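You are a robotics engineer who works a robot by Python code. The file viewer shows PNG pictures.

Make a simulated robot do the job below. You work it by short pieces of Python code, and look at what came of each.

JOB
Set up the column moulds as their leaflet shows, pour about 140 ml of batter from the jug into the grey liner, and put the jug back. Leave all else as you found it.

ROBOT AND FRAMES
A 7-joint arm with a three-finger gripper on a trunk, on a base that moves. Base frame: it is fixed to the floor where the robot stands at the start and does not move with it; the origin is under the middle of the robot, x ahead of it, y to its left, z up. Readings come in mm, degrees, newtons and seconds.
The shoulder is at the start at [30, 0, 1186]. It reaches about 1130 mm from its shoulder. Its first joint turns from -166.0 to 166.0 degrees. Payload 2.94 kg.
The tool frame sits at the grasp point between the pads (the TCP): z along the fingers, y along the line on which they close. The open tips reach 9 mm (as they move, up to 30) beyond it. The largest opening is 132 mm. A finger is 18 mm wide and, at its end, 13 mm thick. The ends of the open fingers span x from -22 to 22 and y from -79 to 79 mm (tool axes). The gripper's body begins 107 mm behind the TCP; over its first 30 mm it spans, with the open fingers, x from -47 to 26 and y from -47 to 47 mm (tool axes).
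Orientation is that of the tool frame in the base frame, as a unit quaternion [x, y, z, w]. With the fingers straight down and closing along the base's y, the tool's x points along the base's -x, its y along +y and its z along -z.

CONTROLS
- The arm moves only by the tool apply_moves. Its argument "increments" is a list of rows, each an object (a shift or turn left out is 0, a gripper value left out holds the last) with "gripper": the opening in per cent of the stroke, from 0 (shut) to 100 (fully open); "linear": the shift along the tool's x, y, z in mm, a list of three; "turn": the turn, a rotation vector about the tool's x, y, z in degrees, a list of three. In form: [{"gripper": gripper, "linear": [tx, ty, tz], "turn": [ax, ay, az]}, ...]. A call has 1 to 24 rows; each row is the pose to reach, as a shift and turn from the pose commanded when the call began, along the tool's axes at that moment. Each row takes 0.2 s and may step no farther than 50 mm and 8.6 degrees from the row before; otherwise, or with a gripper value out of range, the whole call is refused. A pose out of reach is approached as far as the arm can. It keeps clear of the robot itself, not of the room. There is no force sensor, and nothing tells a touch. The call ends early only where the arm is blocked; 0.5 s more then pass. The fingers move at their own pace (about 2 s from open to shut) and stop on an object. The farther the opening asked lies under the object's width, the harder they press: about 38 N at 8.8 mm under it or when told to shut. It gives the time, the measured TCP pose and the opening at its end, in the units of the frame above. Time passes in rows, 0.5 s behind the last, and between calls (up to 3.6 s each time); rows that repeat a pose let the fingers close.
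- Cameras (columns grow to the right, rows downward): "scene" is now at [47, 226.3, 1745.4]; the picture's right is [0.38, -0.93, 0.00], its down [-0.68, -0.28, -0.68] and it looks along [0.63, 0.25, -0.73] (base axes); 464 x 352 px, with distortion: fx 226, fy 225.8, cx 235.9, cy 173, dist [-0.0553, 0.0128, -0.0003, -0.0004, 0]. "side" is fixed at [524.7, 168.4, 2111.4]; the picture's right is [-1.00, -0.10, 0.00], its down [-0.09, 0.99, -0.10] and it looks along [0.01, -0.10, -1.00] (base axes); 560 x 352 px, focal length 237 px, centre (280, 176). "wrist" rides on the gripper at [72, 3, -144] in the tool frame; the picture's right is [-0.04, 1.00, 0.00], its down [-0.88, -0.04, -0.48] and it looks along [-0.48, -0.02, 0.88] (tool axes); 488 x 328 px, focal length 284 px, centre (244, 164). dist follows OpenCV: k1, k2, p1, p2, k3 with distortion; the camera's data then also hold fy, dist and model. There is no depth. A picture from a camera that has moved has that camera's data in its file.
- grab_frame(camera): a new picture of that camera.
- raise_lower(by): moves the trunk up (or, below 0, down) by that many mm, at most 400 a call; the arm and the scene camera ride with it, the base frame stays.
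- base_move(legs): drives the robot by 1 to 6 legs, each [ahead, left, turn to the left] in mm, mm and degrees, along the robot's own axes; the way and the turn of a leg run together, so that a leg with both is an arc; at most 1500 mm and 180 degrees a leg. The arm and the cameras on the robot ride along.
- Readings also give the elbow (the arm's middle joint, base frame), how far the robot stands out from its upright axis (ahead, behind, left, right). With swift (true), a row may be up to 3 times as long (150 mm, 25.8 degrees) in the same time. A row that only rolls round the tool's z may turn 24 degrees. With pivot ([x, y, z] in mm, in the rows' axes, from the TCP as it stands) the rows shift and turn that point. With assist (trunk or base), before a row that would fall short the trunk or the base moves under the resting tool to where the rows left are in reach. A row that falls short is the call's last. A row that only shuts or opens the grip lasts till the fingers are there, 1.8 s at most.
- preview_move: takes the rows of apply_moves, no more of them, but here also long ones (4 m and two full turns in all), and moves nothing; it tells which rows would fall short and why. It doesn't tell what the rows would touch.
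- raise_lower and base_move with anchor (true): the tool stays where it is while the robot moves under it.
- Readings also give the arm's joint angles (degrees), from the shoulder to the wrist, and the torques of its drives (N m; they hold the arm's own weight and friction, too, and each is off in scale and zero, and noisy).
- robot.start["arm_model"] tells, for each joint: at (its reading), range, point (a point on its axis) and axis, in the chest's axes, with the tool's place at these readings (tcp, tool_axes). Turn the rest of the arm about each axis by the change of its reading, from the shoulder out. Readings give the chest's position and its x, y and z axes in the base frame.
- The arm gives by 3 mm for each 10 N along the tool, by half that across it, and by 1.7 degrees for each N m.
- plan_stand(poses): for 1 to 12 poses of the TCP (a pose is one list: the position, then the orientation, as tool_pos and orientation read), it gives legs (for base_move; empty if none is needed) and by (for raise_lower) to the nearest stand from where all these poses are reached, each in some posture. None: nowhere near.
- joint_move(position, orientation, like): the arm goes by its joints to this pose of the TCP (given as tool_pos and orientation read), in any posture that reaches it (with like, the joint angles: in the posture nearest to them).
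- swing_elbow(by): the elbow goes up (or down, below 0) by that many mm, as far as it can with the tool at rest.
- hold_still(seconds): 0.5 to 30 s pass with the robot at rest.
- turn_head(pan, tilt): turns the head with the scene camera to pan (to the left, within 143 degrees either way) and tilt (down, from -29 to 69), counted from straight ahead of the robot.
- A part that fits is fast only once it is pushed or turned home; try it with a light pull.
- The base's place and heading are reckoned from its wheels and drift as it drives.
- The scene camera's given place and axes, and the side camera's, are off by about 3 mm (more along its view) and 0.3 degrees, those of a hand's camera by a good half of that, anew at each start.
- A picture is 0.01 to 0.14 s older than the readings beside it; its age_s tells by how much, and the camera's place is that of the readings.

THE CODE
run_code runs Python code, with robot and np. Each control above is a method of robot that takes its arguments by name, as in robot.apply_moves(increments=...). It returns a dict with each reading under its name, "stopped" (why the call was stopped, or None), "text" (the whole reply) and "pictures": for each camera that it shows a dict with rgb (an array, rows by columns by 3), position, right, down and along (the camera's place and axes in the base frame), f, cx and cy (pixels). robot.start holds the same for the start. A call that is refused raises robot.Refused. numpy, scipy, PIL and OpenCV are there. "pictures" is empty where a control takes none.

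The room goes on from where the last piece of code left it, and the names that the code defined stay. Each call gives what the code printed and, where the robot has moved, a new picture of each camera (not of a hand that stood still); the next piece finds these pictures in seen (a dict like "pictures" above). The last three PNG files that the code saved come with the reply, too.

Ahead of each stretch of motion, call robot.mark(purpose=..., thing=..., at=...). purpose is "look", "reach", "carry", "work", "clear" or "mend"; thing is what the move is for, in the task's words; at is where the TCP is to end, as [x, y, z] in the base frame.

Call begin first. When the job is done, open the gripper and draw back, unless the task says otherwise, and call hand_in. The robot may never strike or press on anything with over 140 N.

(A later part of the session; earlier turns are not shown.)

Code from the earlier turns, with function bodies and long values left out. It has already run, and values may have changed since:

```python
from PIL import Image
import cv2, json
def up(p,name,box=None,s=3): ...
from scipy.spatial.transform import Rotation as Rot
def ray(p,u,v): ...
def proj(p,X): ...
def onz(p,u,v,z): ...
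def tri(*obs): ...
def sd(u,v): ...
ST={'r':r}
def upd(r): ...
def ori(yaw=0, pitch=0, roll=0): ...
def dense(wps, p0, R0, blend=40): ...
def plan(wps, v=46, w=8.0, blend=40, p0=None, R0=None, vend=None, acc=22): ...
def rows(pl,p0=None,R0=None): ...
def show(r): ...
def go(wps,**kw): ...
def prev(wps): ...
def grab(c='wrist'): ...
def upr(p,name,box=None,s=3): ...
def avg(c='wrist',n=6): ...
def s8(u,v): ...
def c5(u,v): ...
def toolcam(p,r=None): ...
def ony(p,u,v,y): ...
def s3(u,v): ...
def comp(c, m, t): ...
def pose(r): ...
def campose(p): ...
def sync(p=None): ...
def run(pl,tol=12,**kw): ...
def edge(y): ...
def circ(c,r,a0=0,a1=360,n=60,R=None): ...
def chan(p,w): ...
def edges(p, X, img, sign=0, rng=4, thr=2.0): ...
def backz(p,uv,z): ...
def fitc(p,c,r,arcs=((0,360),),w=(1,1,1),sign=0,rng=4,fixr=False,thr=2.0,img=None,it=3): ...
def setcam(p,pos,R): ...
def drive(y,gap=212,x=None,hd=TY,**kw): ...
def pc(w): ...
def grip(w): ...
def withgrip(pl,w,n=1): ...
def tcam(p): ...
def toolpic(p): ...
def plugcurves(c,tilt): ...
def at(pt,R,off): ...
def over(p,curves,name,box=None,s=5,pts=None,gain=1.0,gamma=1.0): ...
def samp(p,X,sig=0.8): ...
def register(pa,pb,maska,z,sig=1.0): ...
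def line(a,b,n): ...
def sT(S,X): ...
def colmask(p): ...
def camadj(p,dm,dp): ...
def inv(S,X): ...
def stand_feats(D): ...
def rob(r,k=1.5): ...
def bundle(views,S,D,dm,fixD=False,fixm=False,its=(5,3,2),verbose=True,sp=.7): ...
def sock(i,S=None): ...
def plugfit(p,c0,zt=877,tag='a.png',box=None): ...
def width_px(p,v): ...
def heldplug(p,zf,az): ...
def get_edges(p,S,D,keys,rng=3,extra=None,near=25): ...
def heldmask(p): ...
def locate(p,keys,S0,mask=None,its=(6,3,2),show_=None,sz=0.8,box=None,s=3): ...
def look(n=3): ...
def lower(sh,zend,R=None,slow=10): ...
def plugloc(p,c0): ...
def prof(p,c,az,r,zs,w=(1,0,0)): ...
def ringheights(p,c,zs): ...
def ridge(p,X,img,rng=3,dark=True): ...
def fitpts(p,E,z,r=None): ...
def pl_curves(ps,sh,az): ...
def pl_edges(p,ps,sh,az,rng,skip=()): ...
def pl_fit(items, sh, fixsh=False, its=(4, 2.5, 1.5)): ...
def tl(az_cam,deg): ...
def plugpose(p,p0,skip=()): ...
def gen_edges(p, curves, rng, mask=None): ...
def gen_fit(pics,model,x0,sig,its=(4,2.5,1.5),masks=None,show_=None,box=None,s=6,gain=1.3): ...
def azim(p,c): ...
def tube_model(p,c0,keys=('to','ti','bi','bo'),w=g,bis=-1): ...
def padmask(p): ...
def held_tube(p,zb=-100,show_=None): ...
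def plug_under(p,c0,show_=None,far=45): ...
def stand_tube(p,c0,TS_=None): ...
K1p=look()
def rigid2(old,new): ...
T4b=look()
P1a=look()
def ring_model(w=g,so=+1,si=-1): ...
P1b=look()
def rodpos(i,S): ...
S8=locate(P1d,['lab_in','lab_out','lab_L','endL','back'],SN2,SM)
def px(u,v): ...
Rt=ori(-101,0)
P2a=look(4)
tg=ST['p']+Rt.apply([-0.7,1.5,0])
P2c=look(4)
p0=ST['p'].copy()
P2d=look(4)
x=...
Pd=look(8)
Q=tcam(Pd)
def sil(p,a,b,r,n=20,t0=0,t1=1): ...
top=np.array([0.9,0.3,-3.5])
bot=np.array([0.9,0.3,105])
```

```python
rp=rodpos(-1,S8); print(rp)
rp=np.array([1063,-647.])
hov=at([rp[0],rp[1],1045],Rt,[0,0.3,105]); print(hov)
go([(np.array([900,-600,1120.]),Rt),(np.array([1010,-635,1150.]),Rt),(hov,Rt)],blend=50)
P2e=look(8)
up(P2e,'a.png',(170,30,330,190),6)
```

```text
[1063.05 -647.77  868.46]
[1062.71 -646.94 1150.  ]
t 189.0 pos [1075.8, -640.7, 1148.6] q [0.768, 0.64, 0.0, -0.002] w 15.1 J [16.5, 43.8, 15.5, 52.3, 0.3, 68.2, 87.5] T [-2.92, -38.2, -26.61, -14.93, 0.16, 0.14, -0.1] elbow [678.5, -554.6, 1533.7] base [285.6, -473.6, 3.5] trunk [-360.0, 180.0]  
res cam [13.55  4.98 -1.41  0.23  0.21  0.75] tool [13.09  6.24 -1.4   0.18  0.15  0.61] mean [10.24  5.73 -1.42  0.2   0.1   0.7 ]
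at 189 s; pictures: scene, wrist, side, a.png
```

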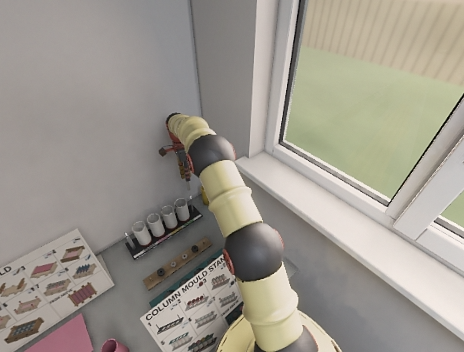

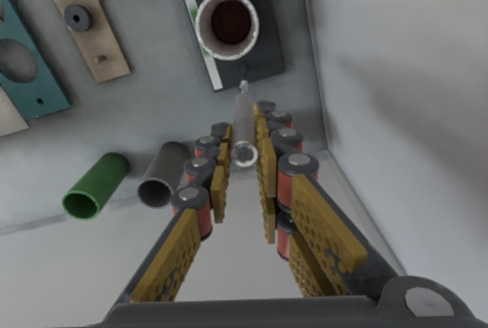

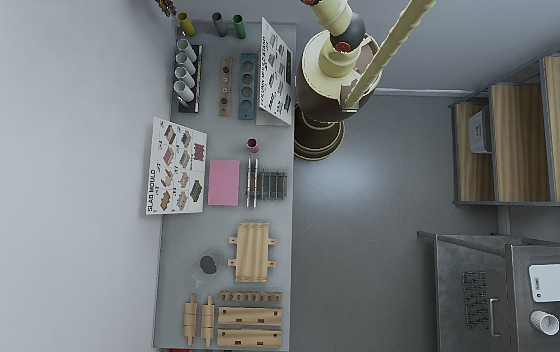

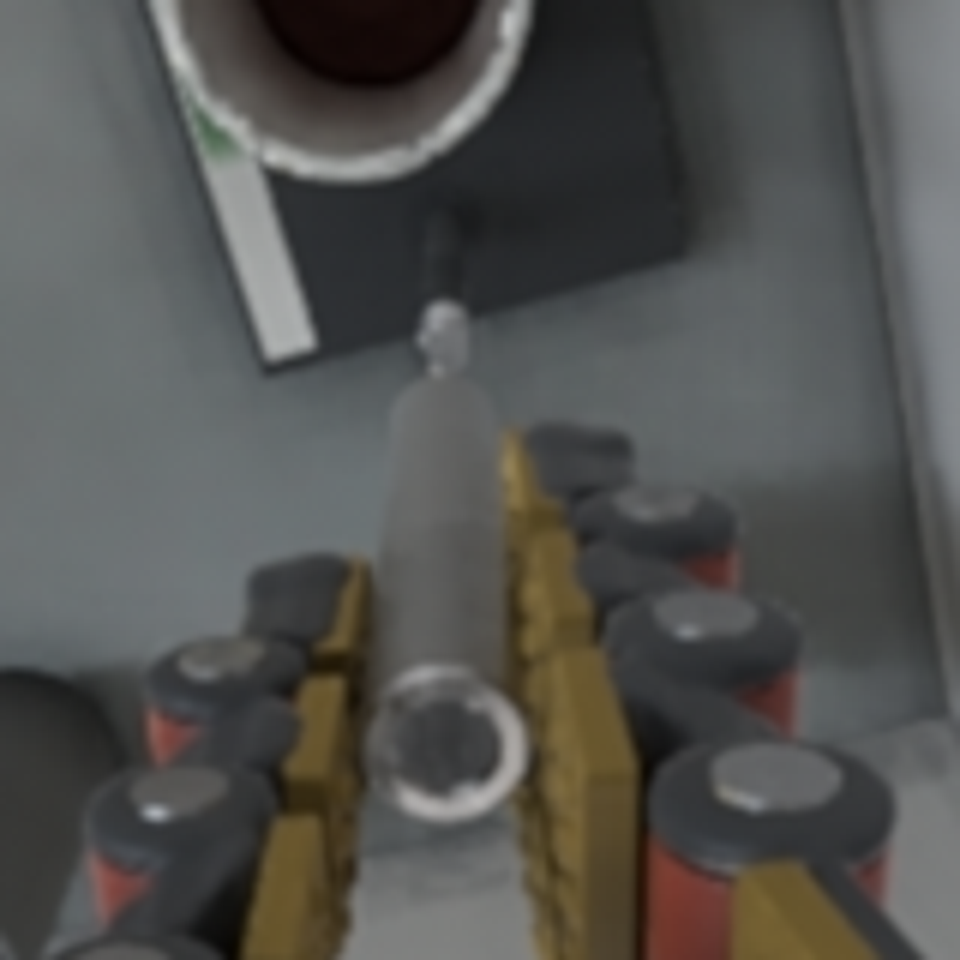

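```python
S9=locate(P2e,['lab_in','lab_out','lab_R','back','endR'],S8,mask=None,show_='b.png',box=(170,0,330,120),s=6)
rz=P2e['res'][2]
c4=sock(3,S9) ; print(c4, sock(4,S9))
cc=sT(S9,np.array([0,-111,0.]))
xt=gen_fit([P2e],ring_model(),[cc[0],cc[1],991-rz,29.85,27.1],[5,5,3,0.05,0.05],its=(4,2,1.5))
rb=sT(S9,np.array([0,-170,0.])); print('rod',rb,'tube',cc)
T=ST['p']+Rt.apply([0.9,0.3,-3.5]); B=ST['p']+Rt.apply([-0.3,0.3,105])
over(P2e,[circ(rb,4),circ(np.r_[rb[:2],975-rz],4),circ(np.r_[rb[:2],1000-rz],4),circ(B,8)]+sil(P2e,T,B,8),'a.png',(222,55,267,125),14,gain=1.6)
```

```text
stand [1056.55 -476.85  869.92   -0.17    0.5     2.3 ] {'lab_in': 16, 'lab_out': 24, 'lab_R': 8, 'back': 9, 'endR': 18} rms 0.17
[1058.04 -513.83  870.03] [1061.02 -587.8   870.25]
fit [1060.54 -587.67  994.58   29.87   27.08] sd [0.22 0.27 1.49 0.05 0.05] [{'o': 27, 'i': 19}] rms 0.55
rod [1063.39 -646.71  870.42] tube [1061.02 -587.76  870.25]
at 189 s; pictures: b.png, a.png
```

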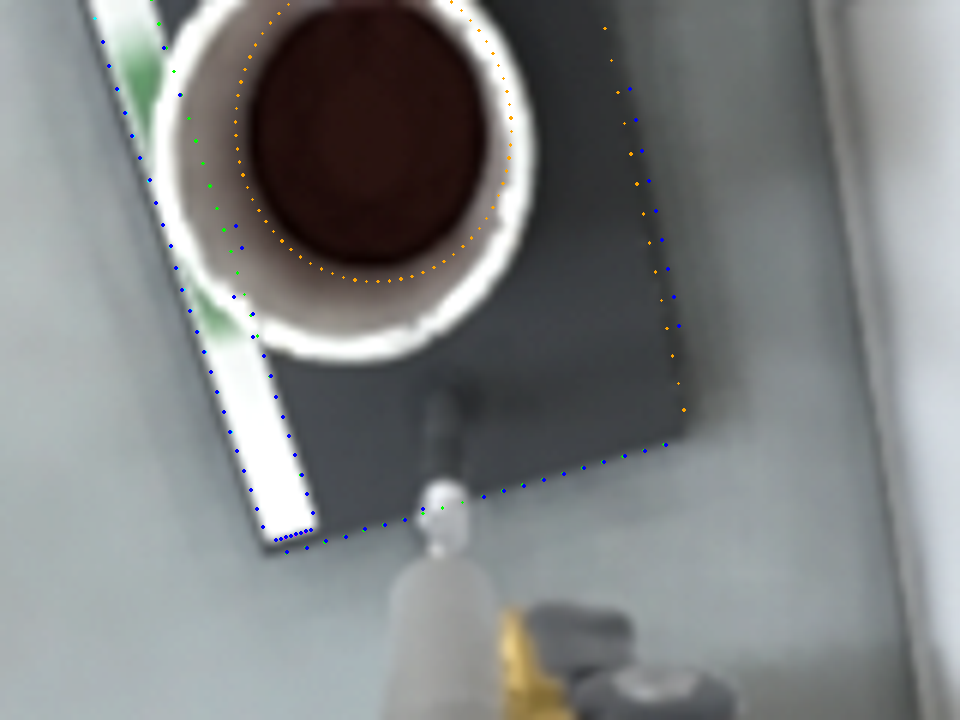

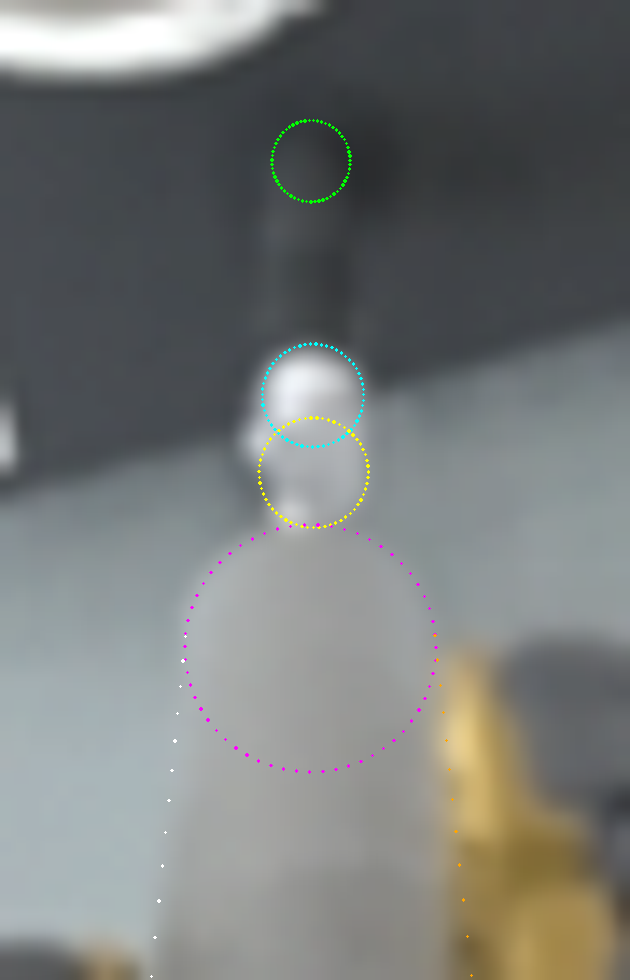

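```python
run([(np.r_[hov[:2],z],Rt,None) for z in (1138,1124,1116,1113)])
P2f=look(8)
S10=locate(P2f,['lab_in','lab_out','lab_R','endR'],S9,mask=None)
rz=P2f['res'][2]
cc=sT(S10,np.array([0,-111,0.]))
xt=gen_fit([P2f],ring_model(),[cc[0],cc[1],993-rz,29.85,27.1],[5,5,1,0.05,0.05],its=(4,2,1.5))
rb=sT(S10,np.array([0,-170,0.])); print('rod',rb,'tube',cc)
T=ST['p']+Rt.apply([0.9,0.3,-3.5]); B=ST['p']+Rt.apply([-0.3,0.3,105]); print('B',B)
over(P2f,[circ(rb,4),circ(np.r_[rb[:2],975-rz],4),circ(np.r_[rb[:2],1000-rz],4),circ(B,8)]+sil(P2f,T,B,8),'a.png',(222,55,267,125),14,gain=1.6)
```

```text
t 190.9 pos [1073.0, -640.6, 1111.6] q [0.768, 0.64, 0.001, -0.001] w 15.1 J [16.5, 44.7, 17.2, 53.3, 0.3, 64.6, 87.5] T [-3.27, -38.8, -26.7, -14.26, 0.12, 0.35, -0.04] elbow [685.4, -555.1, 1522.6] base [285.6, -473.6, 3.5] trunk [-360.0, 180.0]  
res cam [11.51  5.74 -1.7   0.21  0.16  0.7 ] tool [10.29  6.34 -1.4   0.16 -0.02  0.61] mean [10.78  5.62 -1.49  0.18  0.13  0.68]
stand [1059.01 -476.73  869.86   -0.16    0.49    2.36] {'lab_in': 17, 'lab_out': 24, 'lab_R': 8, 'endR': 19} rms 0.15
fit [1063.39 -587.42  994.33   29.86   27.08] sd [0.17 0.21 0.77 0.05 0.05] [{'o': 25, 'i': 17}] rms 0.39
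rod [1066.02 -646.58  870.35] tube [1063.59 -587.63  870.18]
B [1062.94 -647.29 1008.  ]
at 191 s; pictures: scene, wrist, side, a.png
```

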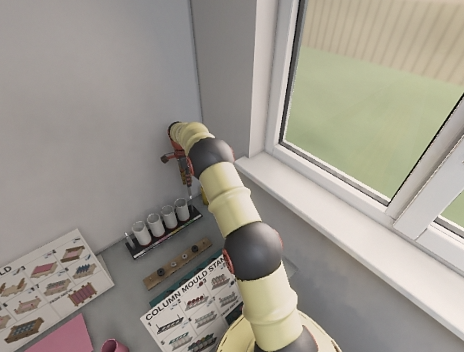

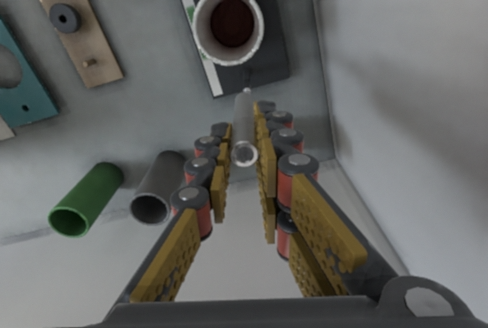

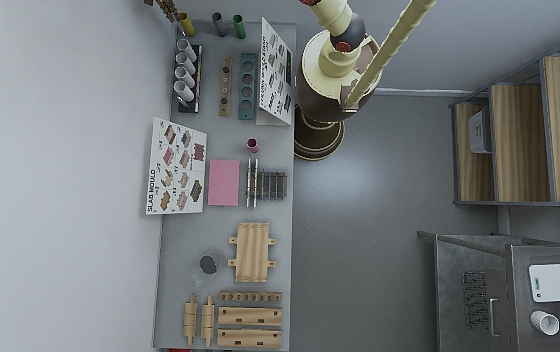

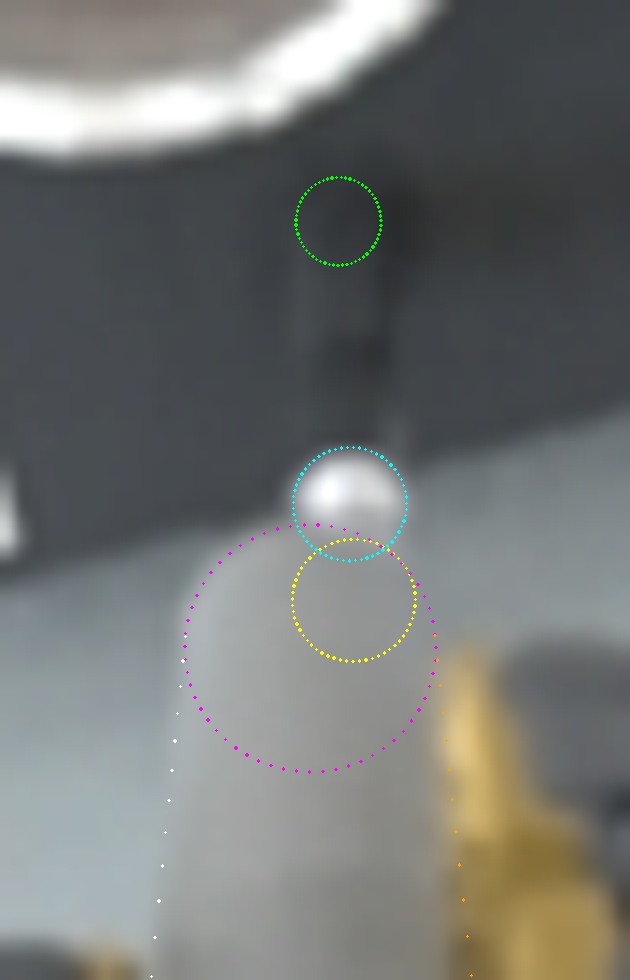

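```python
p1=ST['p']+[2.7,0.2,0]
run([(p1+[0,0,-2],Rt,None),(p1+[0,0,-4],Rt,None)])
def chk_rod(side,Sp,Bt,Tt,name='a.png',box=(222,55,267,125),R=None):
    R=R or ST['R']
    P=look(8)
    S=locate(P,['lab_in','lab_out','lab_R','endR'] if side<0 else ['lab_in','lab_out','lab_L','endL'],Sp,mask=None)
    rz=P['res'][2]
    rb=sT(S,np.array([0,170*side,0.])); T=ST['p']+R.apply(Tt); B=ST['p']+R.apply(Bt); print('rod',rb,'B',B)
    over(P,[circ(rb,4),circ(np.r_[rb[:2],975-rz],4),circ(np.r_[rb[:2],1000-rz],4),circ(B,8)],name,box,14,gain=1.6)
    return P,S
P2g,S11=chk_rod(-1,S10,[-0.3,0.3,105],[0.9,0.3,-3.5])
```

```text
t 191.7 pos [1076.4, -640.4, 1107.6] q [0.768, 0.64, 0.001, -0.001] w 15.1 J [16.5, 45.4, 17.0, 52.7, 0.3, 64.7, 87.5] T [-2.68, -40.1, -26.32, -14.44, 0.24, 0.13, 0.01] elbow [686.7, -560.6, 1516.3] base [285.6, -473.6, 3.5] trunk [-360.0, 180.0]  
res cam [12.71  5.1  -1.31  0.27  0.03  0.69] tool [10.99  6.34 -1.4   0.16 -0.02  0.61] mean [11.42  5.43 -1.84  0.18  0.1   0.68]
stand [1058.76 -476.2   869.67   -0.16    0.48    2.28] {'lab_in': 14, 'lab_out': 23, 'lab_R': 8, 'endR': 19} rms 0.16
rod [1065.53 -646.06  870.15] B [1065.64 -647.09 1004.  ]
at 192 s; pictures: scene, wrist, side, a.png
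```

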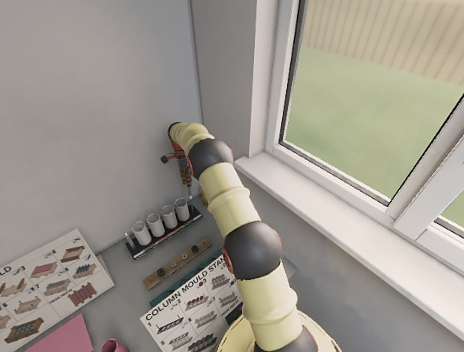

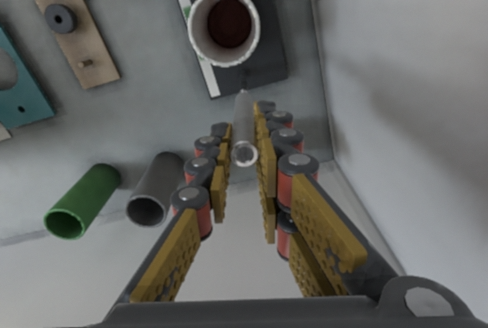

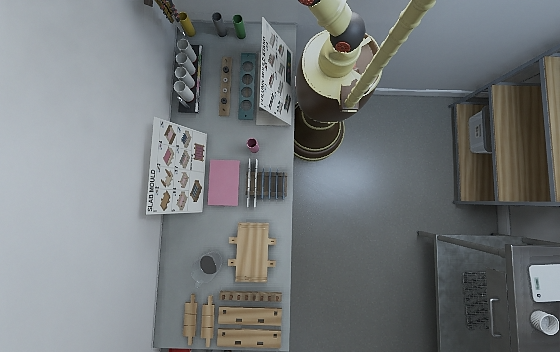

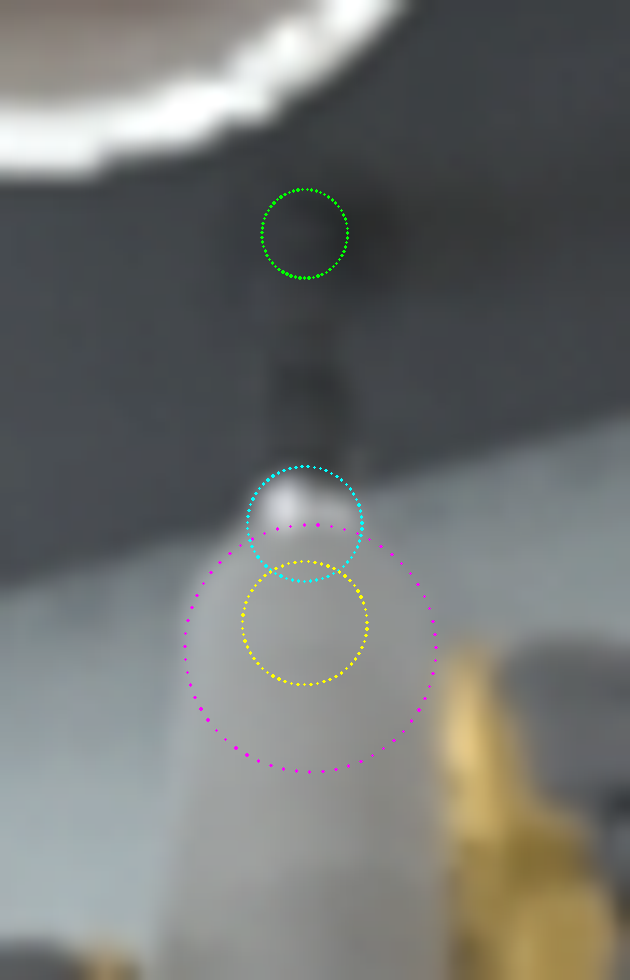

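```python
p1=ST['p']+[-0.1,0.4,0]
run([(p1+[0,0,-z],Rt,None) for z in (2,5,9,15,24)])
P2h=look(4)
up(P2h,'a.png',(190,40,300,190),6)
```

```text
t 193.1 pos [1077.4, -640.0, 1082.1] q [0.768, 0.641, 0.0, -0.004] w 15.1 J [16.3, 46.9, 17.6, 52.4, 0.4, 63.0, 87.6] T [-4.31, -40.81, -27.04, -15.01, 0.55, -0.35, 0.01] elbow [693.3, -557.4, 1504.2] base [285.6, -473.6, 3.5] trunk [-360.0, 180.0]  
res cam [13.31  6.69 -2.35  0.39  0.42  0.75] tool [12.09  6.34 -2.9   0.35  0.29  0.7 ] mean [11.61  5.57 -1.69  0.21  0.14  0.68]
at 193 s; pictures: scene, wrist, side, a.png
```

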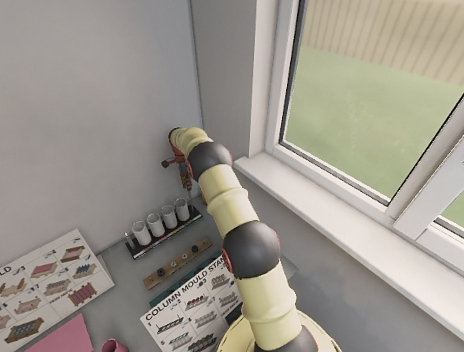

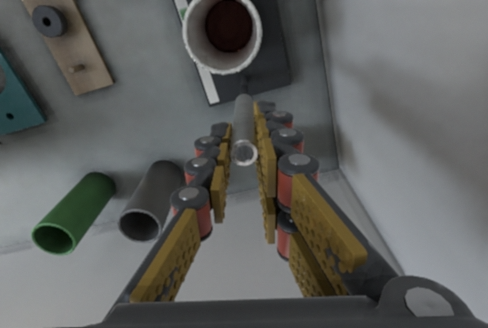

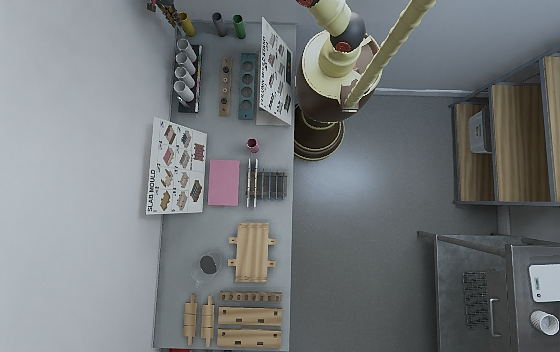

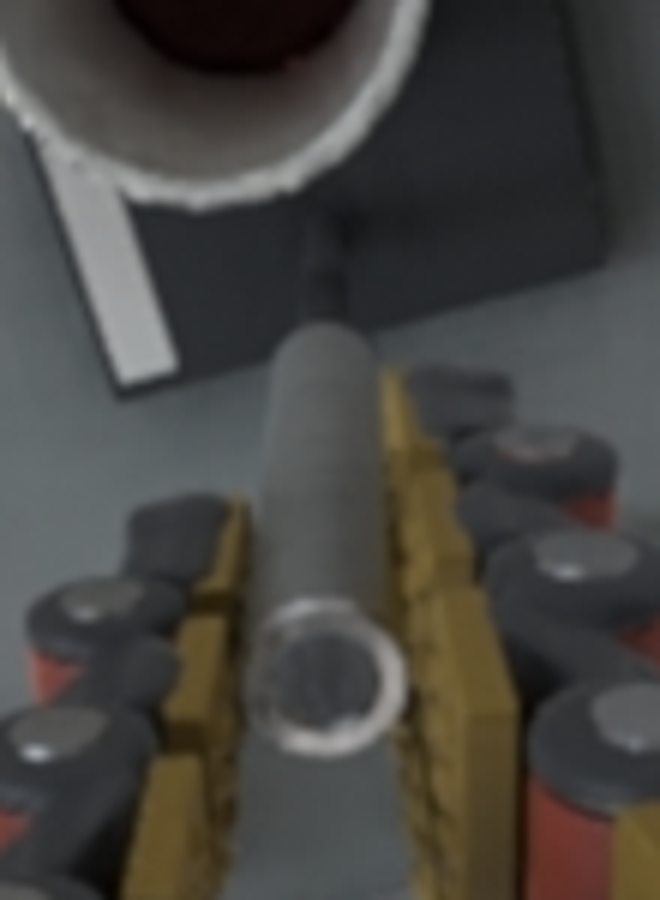

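```python
p1=ST['p'].copy()
run([(np.array([p1[0]+dx,p1[1],z]),Rt,None) for dx,z in ((-0.2,1072),(-0.3,1054),(-0.4,1034),(-0.5,1014),(-0.5,997),(-0.5,985),(-0.5,979),(-0.5,977))])
P2i=look(4)
up(P2i,'a.png',(170,20,330,220),5)
```

```text
t 195.0 pos [1076.7, -641.1, 975.9] q [0.767, 0.641, 0.002, -0.001] w 15.1 J [16.3, 53.2, 20.5, 51.1, 0.3, 54.8, 87.6] T [-6.4, -39.56, -23.95, -12.81, 1.27, 0.29, 0.02] elbow [712.0, -559.4, 1454.6] base [285.6, -473.6, 3.5] trunk [-360.0, 180.0]  
res cam [12.05  6.93 -0.24  0.27 -0.06  0.61] tool [11.89  5.24 -1.1   0.23 -0.1   0.77] mean [11.81  5.49 -1.52  0.22  0.13  0.68]
at 195 s; pictures: scene, wrist, side, a.png
```

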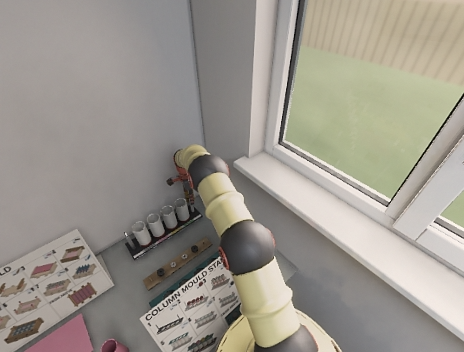

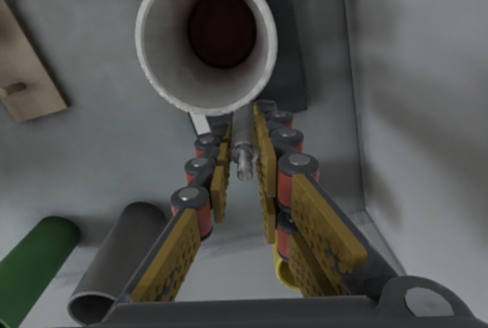

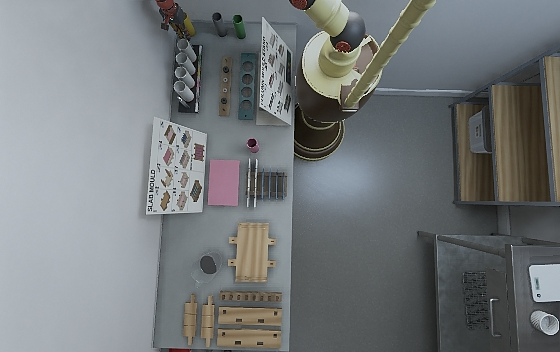

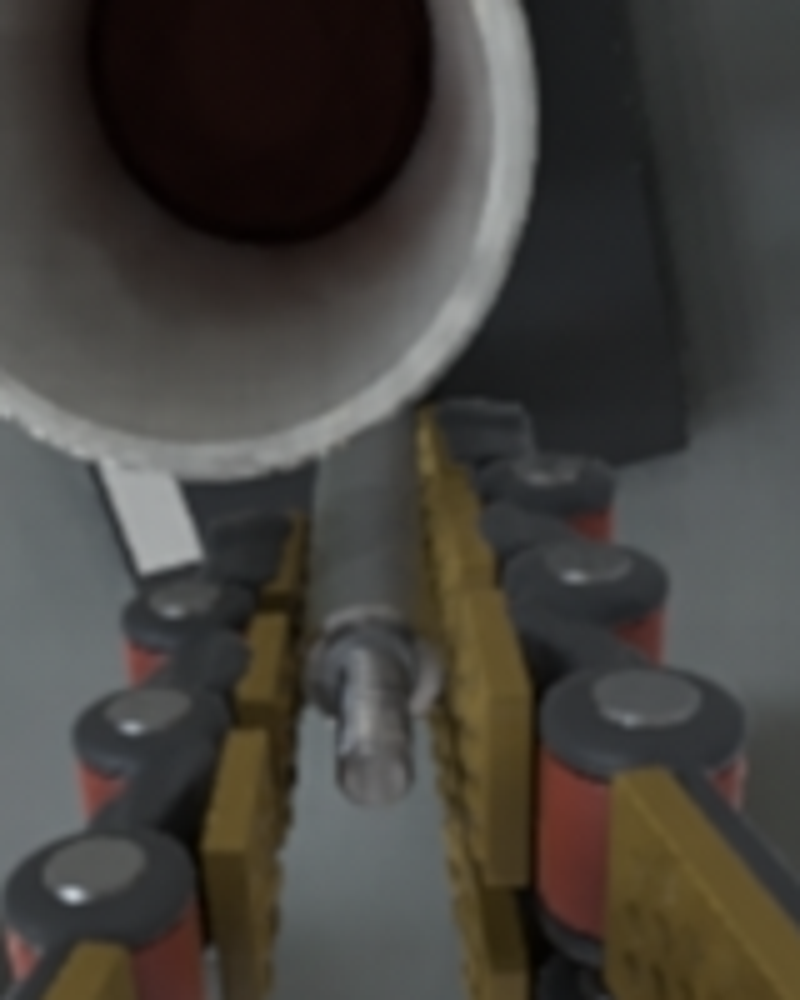

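```python
def mont(ps,name,s=1.5,cols=2,gain=1.3):
    ims=[Image.fromarray(np.clip(p['rgb']*gain,0,255).astype(np.uint8)) for p in ps]
    w,h=int(ims[0].width*s),int(ims[0].height*s); M=Image.new('RGB',(w*cols,h*((len(ims)+cols-1)//cols)))
    for i,im in enumerate(ims): M.paste(im.resize((w,h),Image.BICUBIC),((i%cols)*w,(i//cols)*h))
    M.save(name)
mont([P1a,P1b,K1p,T4b,P2a,P2d],'a.png')
for p in [P1a,P1b,K1p,T4b,P2a,P2d]: print(p.get('tp'),p.get('res'))
SD=avg('side',6); up(SD,'b.png',(160,0,310,150),7)
```

```text
[ 858. -312. 1005.] [ 5.8   4.98 -1.14 -0.1  -0.16  0.76]
[ 860.7 -309.9  957. ] [ 7.29  5.48 -1.77  0.11 -0.08  0.68]
[ 989.97 -224.76 1155.  ] [ 5.19  5.24  0.75  0.19 -0.01  0.79]
[1055.51 -366.51 1098.  ] [ 7.25  8.21 -2.08 -0.05 -0.08  0.69]
[ 870. -586. 1002.] [11.17  5.33 -3.79  0.16  0.02  0.71]
[ 870.46 -591.5  1025.5 ] [11.92  4.31 -1.44  0.14  0.18  0.69]
at 195 s; pictures: a.png, b.png
```

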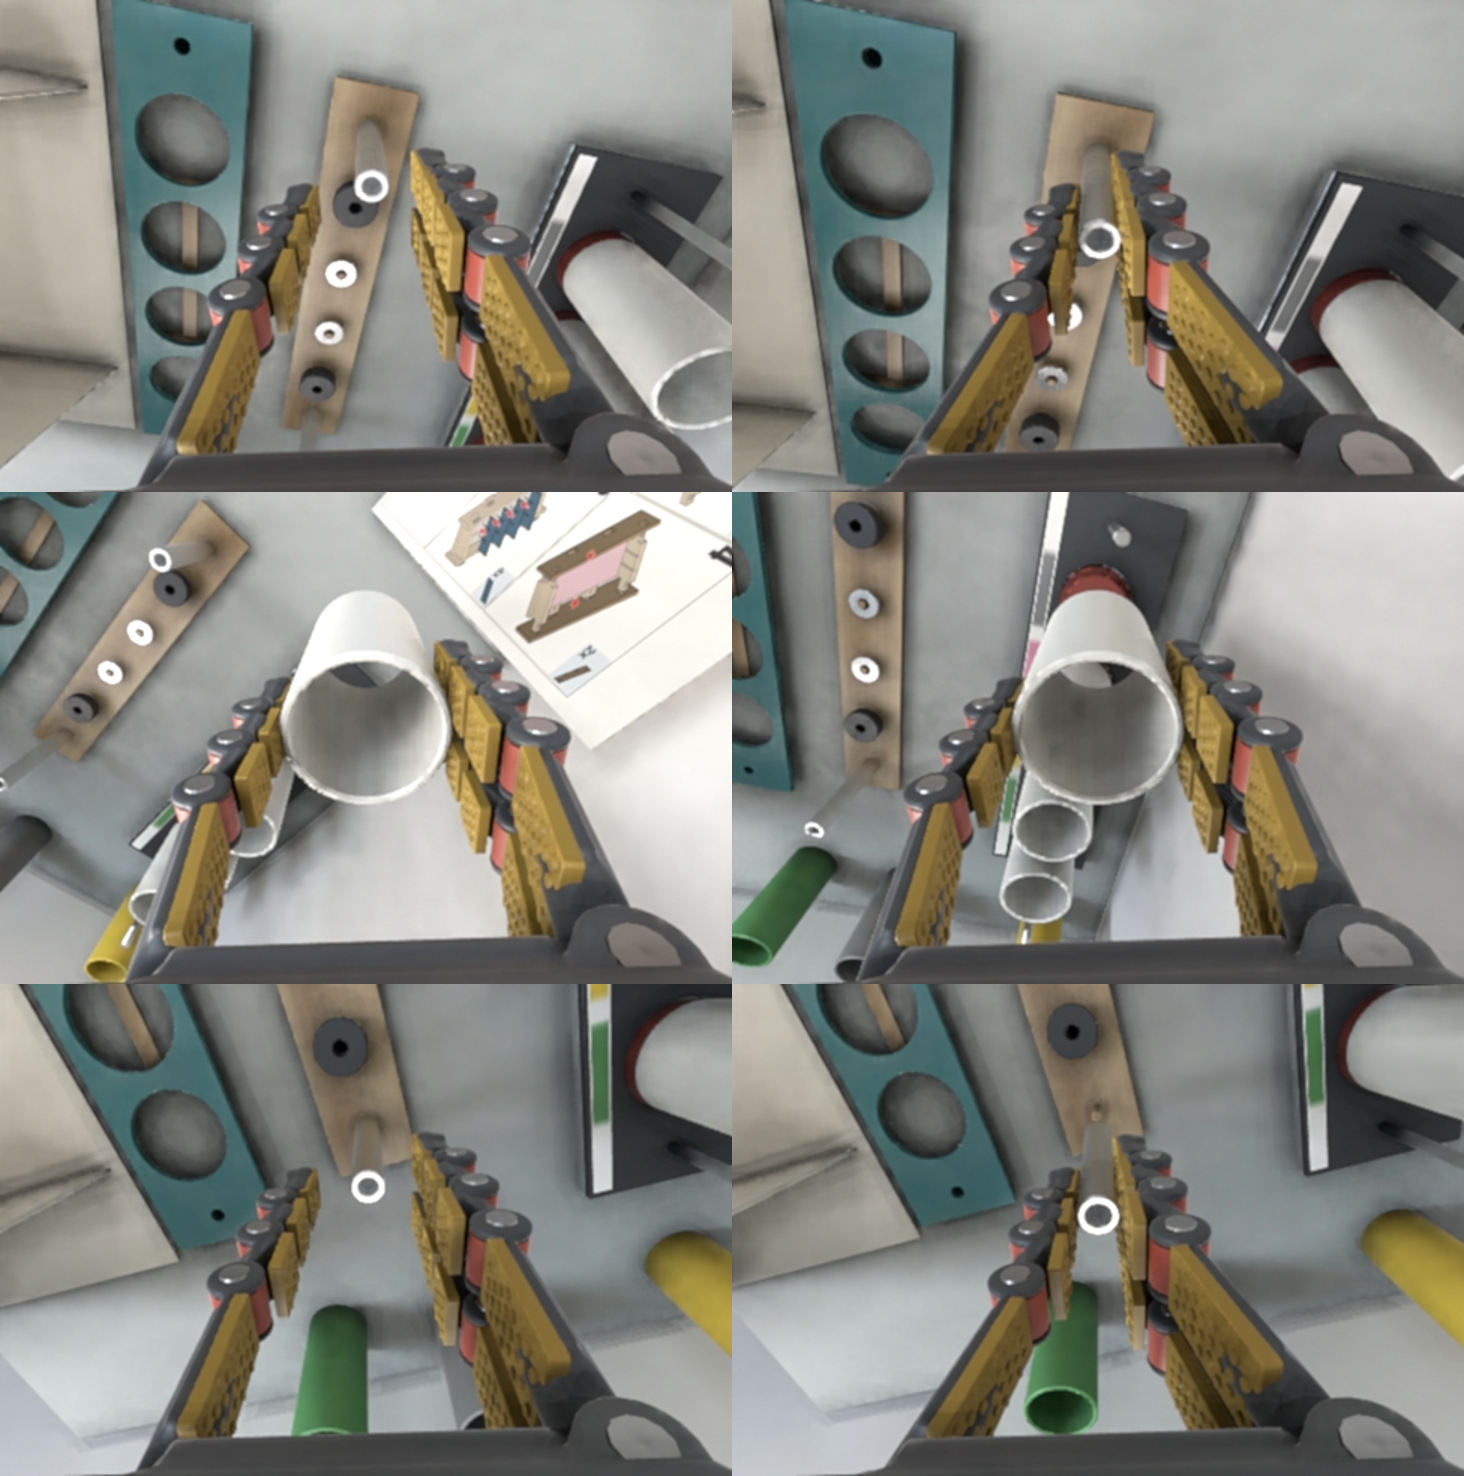

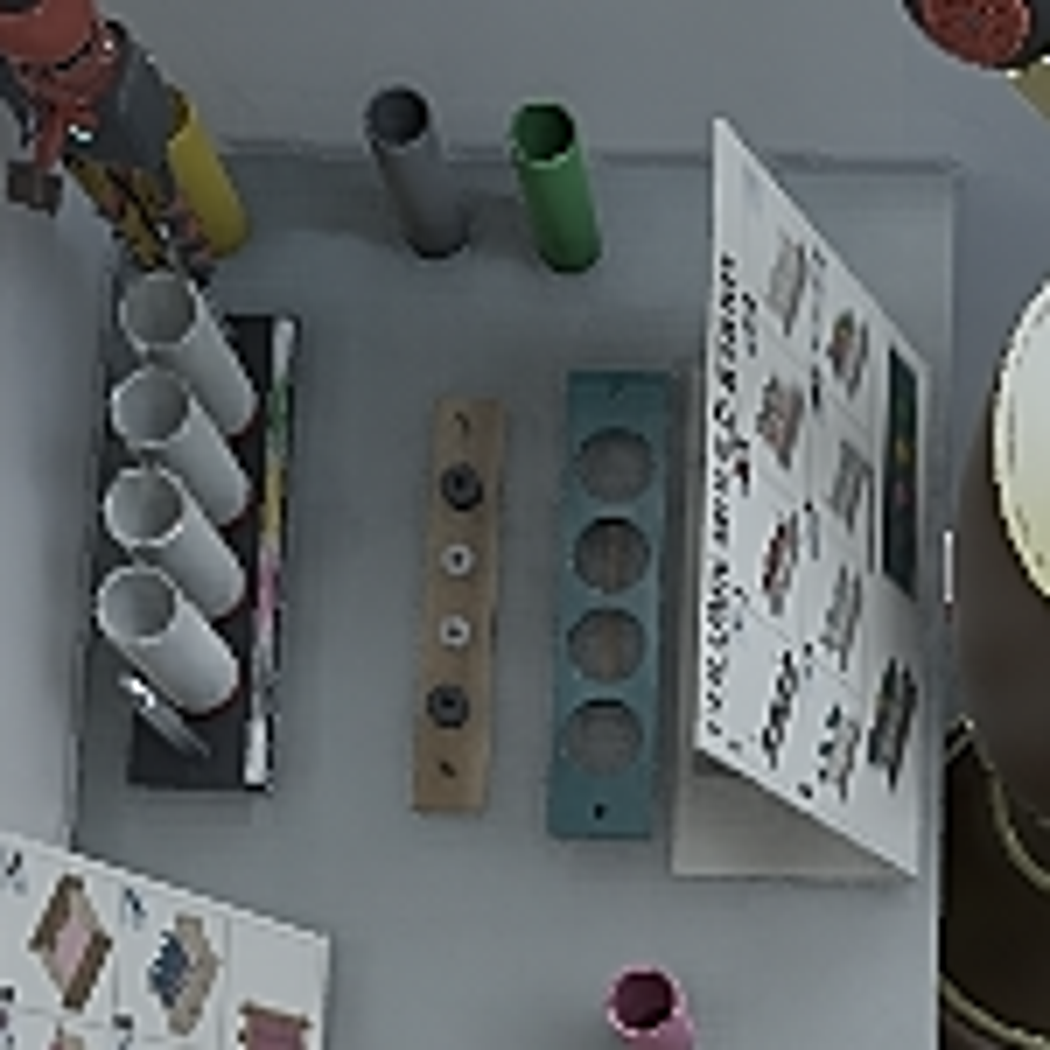

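```python
def truep(p,full=False):
    r=p['res']; return setcam(p,p['tp']+r[:3],Rot.from_rotvec(np.radians(r[3:] if full else [0.15,0.05,0.7]))*p['tR'])
A,B_,C_,D_=[truep(p) for p in (P1a,P1b,P2a,P2d)]
print(tri((A,181/1.5,46/1.5),(B_,(871-732)/1.5,58/1.5)))
for z in (855,860,865,870):
    a=onz(A,181/1.5,46/1.5,z); b=onz(C_,217/1.5,(1215-984)/1.5,z); print(z,a,b,np.linalg.norm(a-b))
```

```text
(array([ 738.5 , -283.17,  853.93]), [0.8, 0.8])
855 [ 738.49 -282.28  855.  ] [ 755.91 -625.43  855.  ] 343.58592381226276
860 [ 740.33 -281.53  860.  ] [ 758.36 -623.45  860.  ] 342.38748049729554
865 [ 742.17 -280.79  865.  ] [ 760.82 -621.47  865.  ] 341.190381196434
870 [ 744.01 -280.04  870.  ] [ 763.27 -619.48  870.  ] 339.9946401062408
at 195 s; pictures: none, as the robot has not moved
```

```python
TEAL=(-1.0,0.5,0.5)
def teal(p):
    a=p['rgb'].astype(float); return (a[...,1]+a[...,2])/2-a[...,0]
def plate_feats(rh,W,L,pitch=74,rr=4.75):
    F={}
    for k in range(4): F['h%d'%(k+1)]=(circ([0,pitch*(1.5-k),0],rh,0,352,45),TEAL,-1,1.5)
    F['front']=(line([-W/2,L/2-5,0],[-W/2,-L/2+5,0],60),TEAL,+1,1.5)
    F['back']=(line([W/2,-L/2+5,0],[W/2,L/2-5,0],60),TEAL,+1,1.5)
    F['eL']=(line([W/2-4,L/2,0],[-W/2+4,L/2,0],12),TEAL,+1,1.5)
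    F['eR']=(line([-W/2+4,-L/2,0],[W/2-4,-L/2,0],12),TEAL,+1,1.5)
    F['rL']=(circ([0,170,0],rr,0,330,12),TEAL,-1,1.5); F['rR']=(circ([0,-170,0],rr,0,330,12),TEAL,-1,1.5)
    return F
def pm(x,i):
    S=np.r_[x[:3],0,0,x[3]]
    return {k:(sT(S,v[0]),)+v[1:] for k,v in plate_feats(*x[4:8]).items()}
x0=[752,-450,868,3.2,31,82,384,74]
ims=[]
for j,p in enumerate((A,C_)): over(p,[v[0] for v in pm(x0,0).values()],'ab'[j]+'.png',(0,0,244,328),3,gain=1.4)
Image.fromarray(np.clip(teal(A)*6+40,0,255).astype(np.uint8)).resize((976,656)).save('c.png')
```

```text
at 195 s; pictures: a.png, b.png, c.png
```

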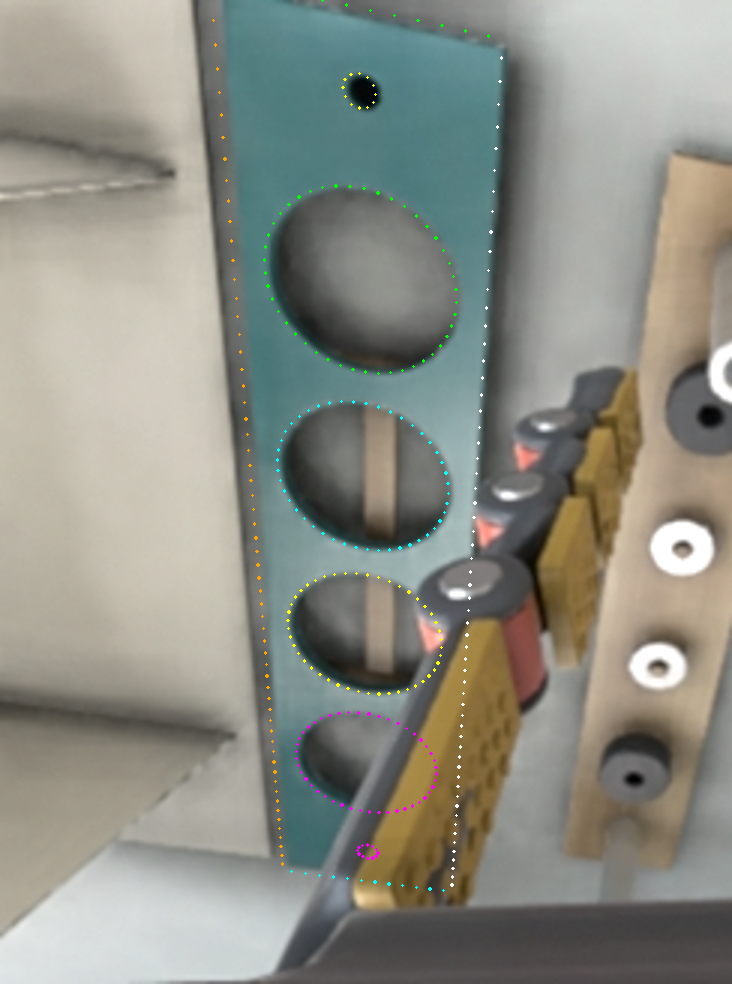

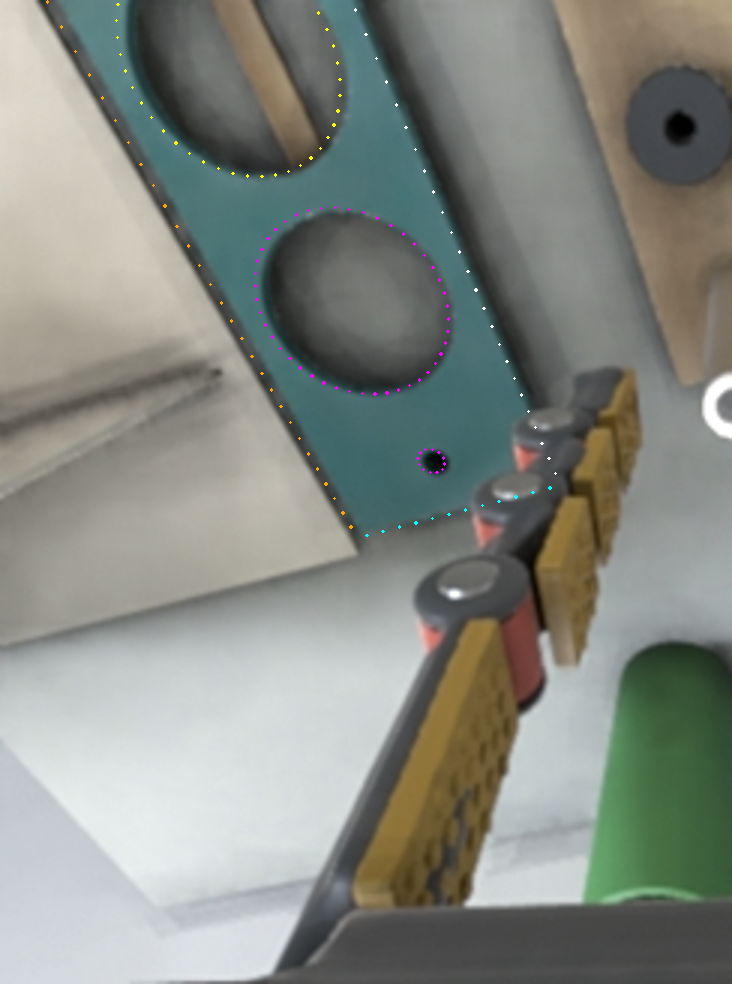

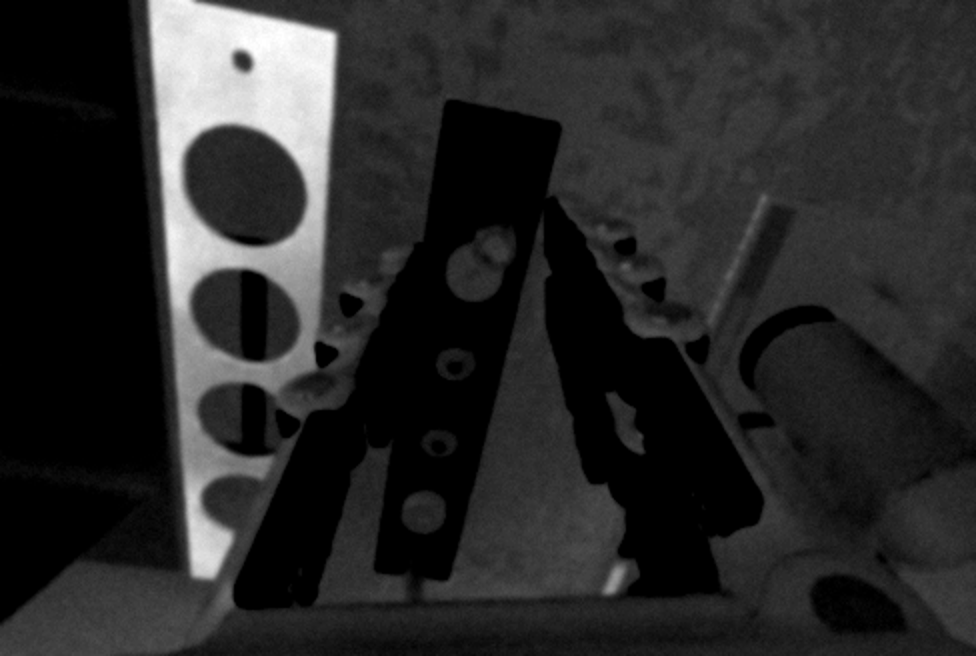

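```python
def plate_curves(cam,c,R,rh,W,L,th,pitch=74,keys=None,w=TEAL,rr=4.75,thr=1.5):
    F=plate_feats(rh,W,L,pitch,rr); out={}
    camL=R.inv().apply(np.array(cam)-c)
    for k,(X,_,sg,_t) in F.items():
        if keys and k not in keys: continue
        X=X.copy()
        if k[0]=='h' or k[0]=='r': n=X[:-1].mean(0)-X; cy={'rL':170,'rR':-170}.get(k) or pitch*(2.5-int(k[1])); n=np.array([0,cy,0])-X
        else: n=np.tile({'front':[-1,0,0],'back':[1,0,0],'eL':[0,1,0],'eR':[0,-1,0]}[k],(len(X),1))
        X[np.sum(n*(camL-X),1)>0,2]=-th
        out[k]=(R.apply(X)+c,w,0 if k[0] in 'feb' else sg,thr)
    return out
def fingermask(p):
    a=p['rgb'].astype(float); m=padmask(p).astype(bool)|((a[...,0]>a[...,1]*1.4)&(a[...,0]>50))
    m=cv2.dilate(m.astype(np.uint8),np.ones((15,15))); m[292:]=1; m[:120]=0; m[:,:110]=0; return m
PP=[A,B_,C_,D_]
def pm(x,i):
    off=np.zeros(3) if i==0 else x[8+3*(i-1):8+3*i]
    return plate_curves(PP[i]['position'],x[:3]+off,Rot.from_euler('z',x[3],degrees=True),*x[4:8],keys=['h1','h2','h3','h4','front','back','eL','eR'])
xp=gen_fit(PP,pm,[753,-450,868,3.2,31,80,380,4]+[0]*9,[5,5,10,1,2,4,6,3]+[1.0]*9,masks=[fingermask(p) for p in PP],show_='a.png',box=(0,0,244,200),s=4)
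over(B_,[v[0] for v in pm(xp,1).values()],'b.png',(0,0,244,328),4,gain=1.4)
```

```text
fit [ 752.78 -450.1   867.5     3.01   30.93   79.32  379.45    4.6     1.54   -0.9     0.06    0.66   -1.11   -0.12    2.15   -0.7    -0.4 ] sd [0.15 0.21 0.38 0.03 0.08 0.19 0.38 0.29 0.16 0.2  0.32 0.3  0.24 0.52 0.29 0.25 0.55] [{'h1': 43, 'h2': 45, 'h3': 31, 'h4': 23, 'front': 60, 'back': 25, 'eL': 9, 'eR': 2}, {'h1': 43, 'h2': 43, 'h3': 45, 'h4': 30, 'front': 60, 'back': 40, 'eL': 10, 'eR': 4}, {'h3': 30, 'h4': 40, 'front': 28, 'back': 21, 'eR': 7}, {'h3': 25, 'h4': 45, 'front': 27, 'back': 24, 'eR': 12}] rms 0.36
at 195 s; pictures: a.png, b.png
```

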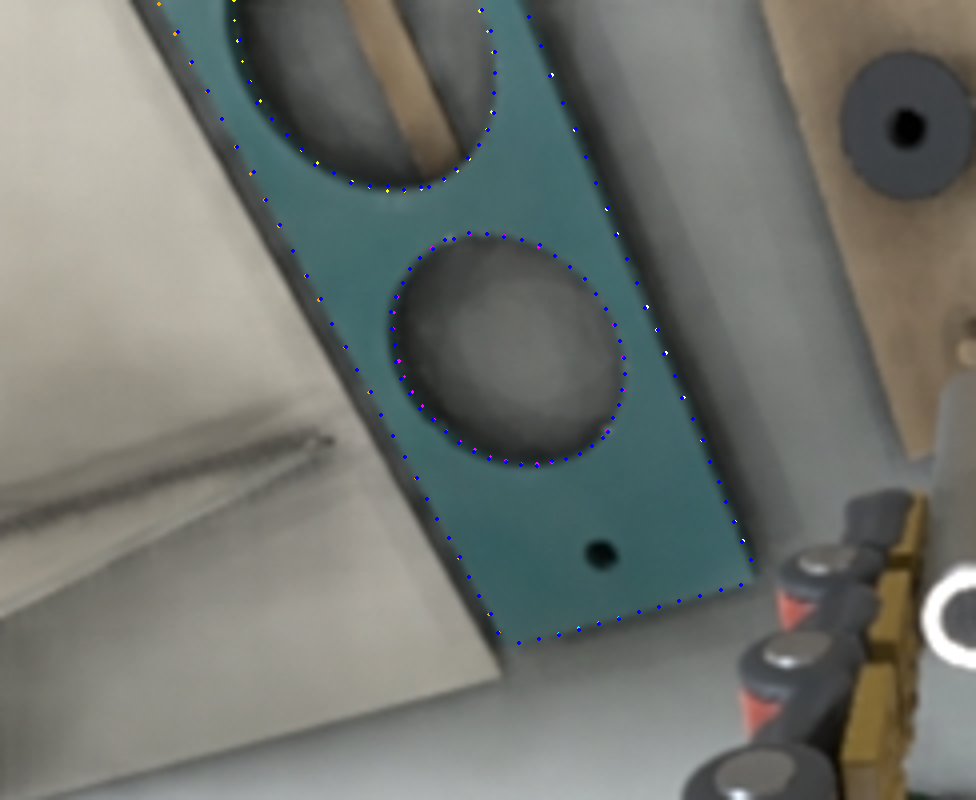

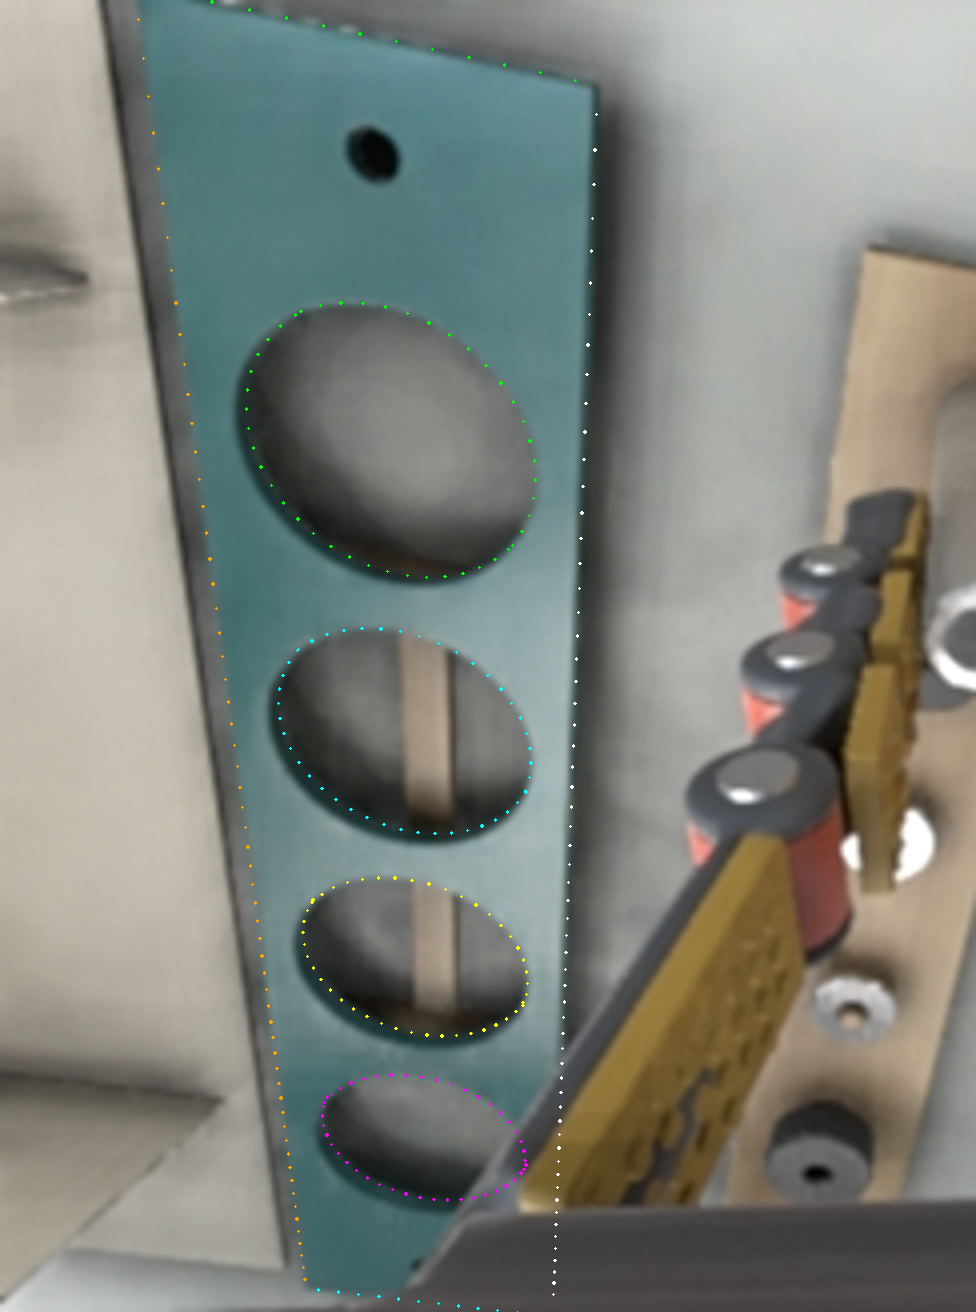

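```python
p1=ST['p'].copy()
RP=ori(-87.7,0)
hv=np.array([744.5,-456,935.])
prev([(p1+[0,0,70],Rt),(np.array([760,-465,1040.]),RP),(hv,RP),(hv-[0,0,55],RP)])
robot.mark(purpose='clear',thing='right spacer sleeve',at=[float(v) for v in p1+[0,0,70]])
run([(p1,Rt,pc(34))]+plan([(p1+[0,0,62],Rt,pc(34))],vend=40))
robot.mark(purpose='reach',thing='teal plate',at=[744.5,-456.,883.])
go([(p1+[-25,8,85],Rt,pc(98)),(np.array([775,-468,1045.]),RP,pc(98)),(hv+[0,0,40],RP,pc(98)),(hv,RP,pc(98))],blend=50)
Q1=look(6)
up(Q1,'a.png',s=2)
```

```text
every row is in reach
t 197.3 pos [1076.2, -639.9, 1038.8] q [0.767, 0.641, 0.002, -0.002] w 33.9 J [16.4, 48.9, 19.2, 52.7, 0.4, 59.0, 87.6] T [-4.01, -40.78, -25.98, -13.96, 0.09, 0.08, 0.08] elbow [698.9, -558.8, 1487.4] base [285.6, -473.6, 3.5] trunk [-360.0, 180.0]  
t 200.7 pos [753.7, -452.6, 934.1] q [0.689, 0.725, 0.003, -0.002] w 98.0 J [1.4, 13.3, 47.7, 101.6, 1.1, 17.1, 88.5] T [-3.23, -23.34, -18.35, -7.38, 0.01, 0.1, 0.07] elbow [585.6, -459.5, 1586.7] base [285.6, -473.6, 3.5] trunk [-360.0, 180.0]  
res cam [ 8.77  3.8  -2.02  0.42 -0.01  0.54] tool [ 9.2   3.4  -0.9   0.41 -0.07  0.62] mean [11.7   5.28 -1.49  0.24  0.11  0.67]
at 201 s; pictures: scene, wrist, side, a.png
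```

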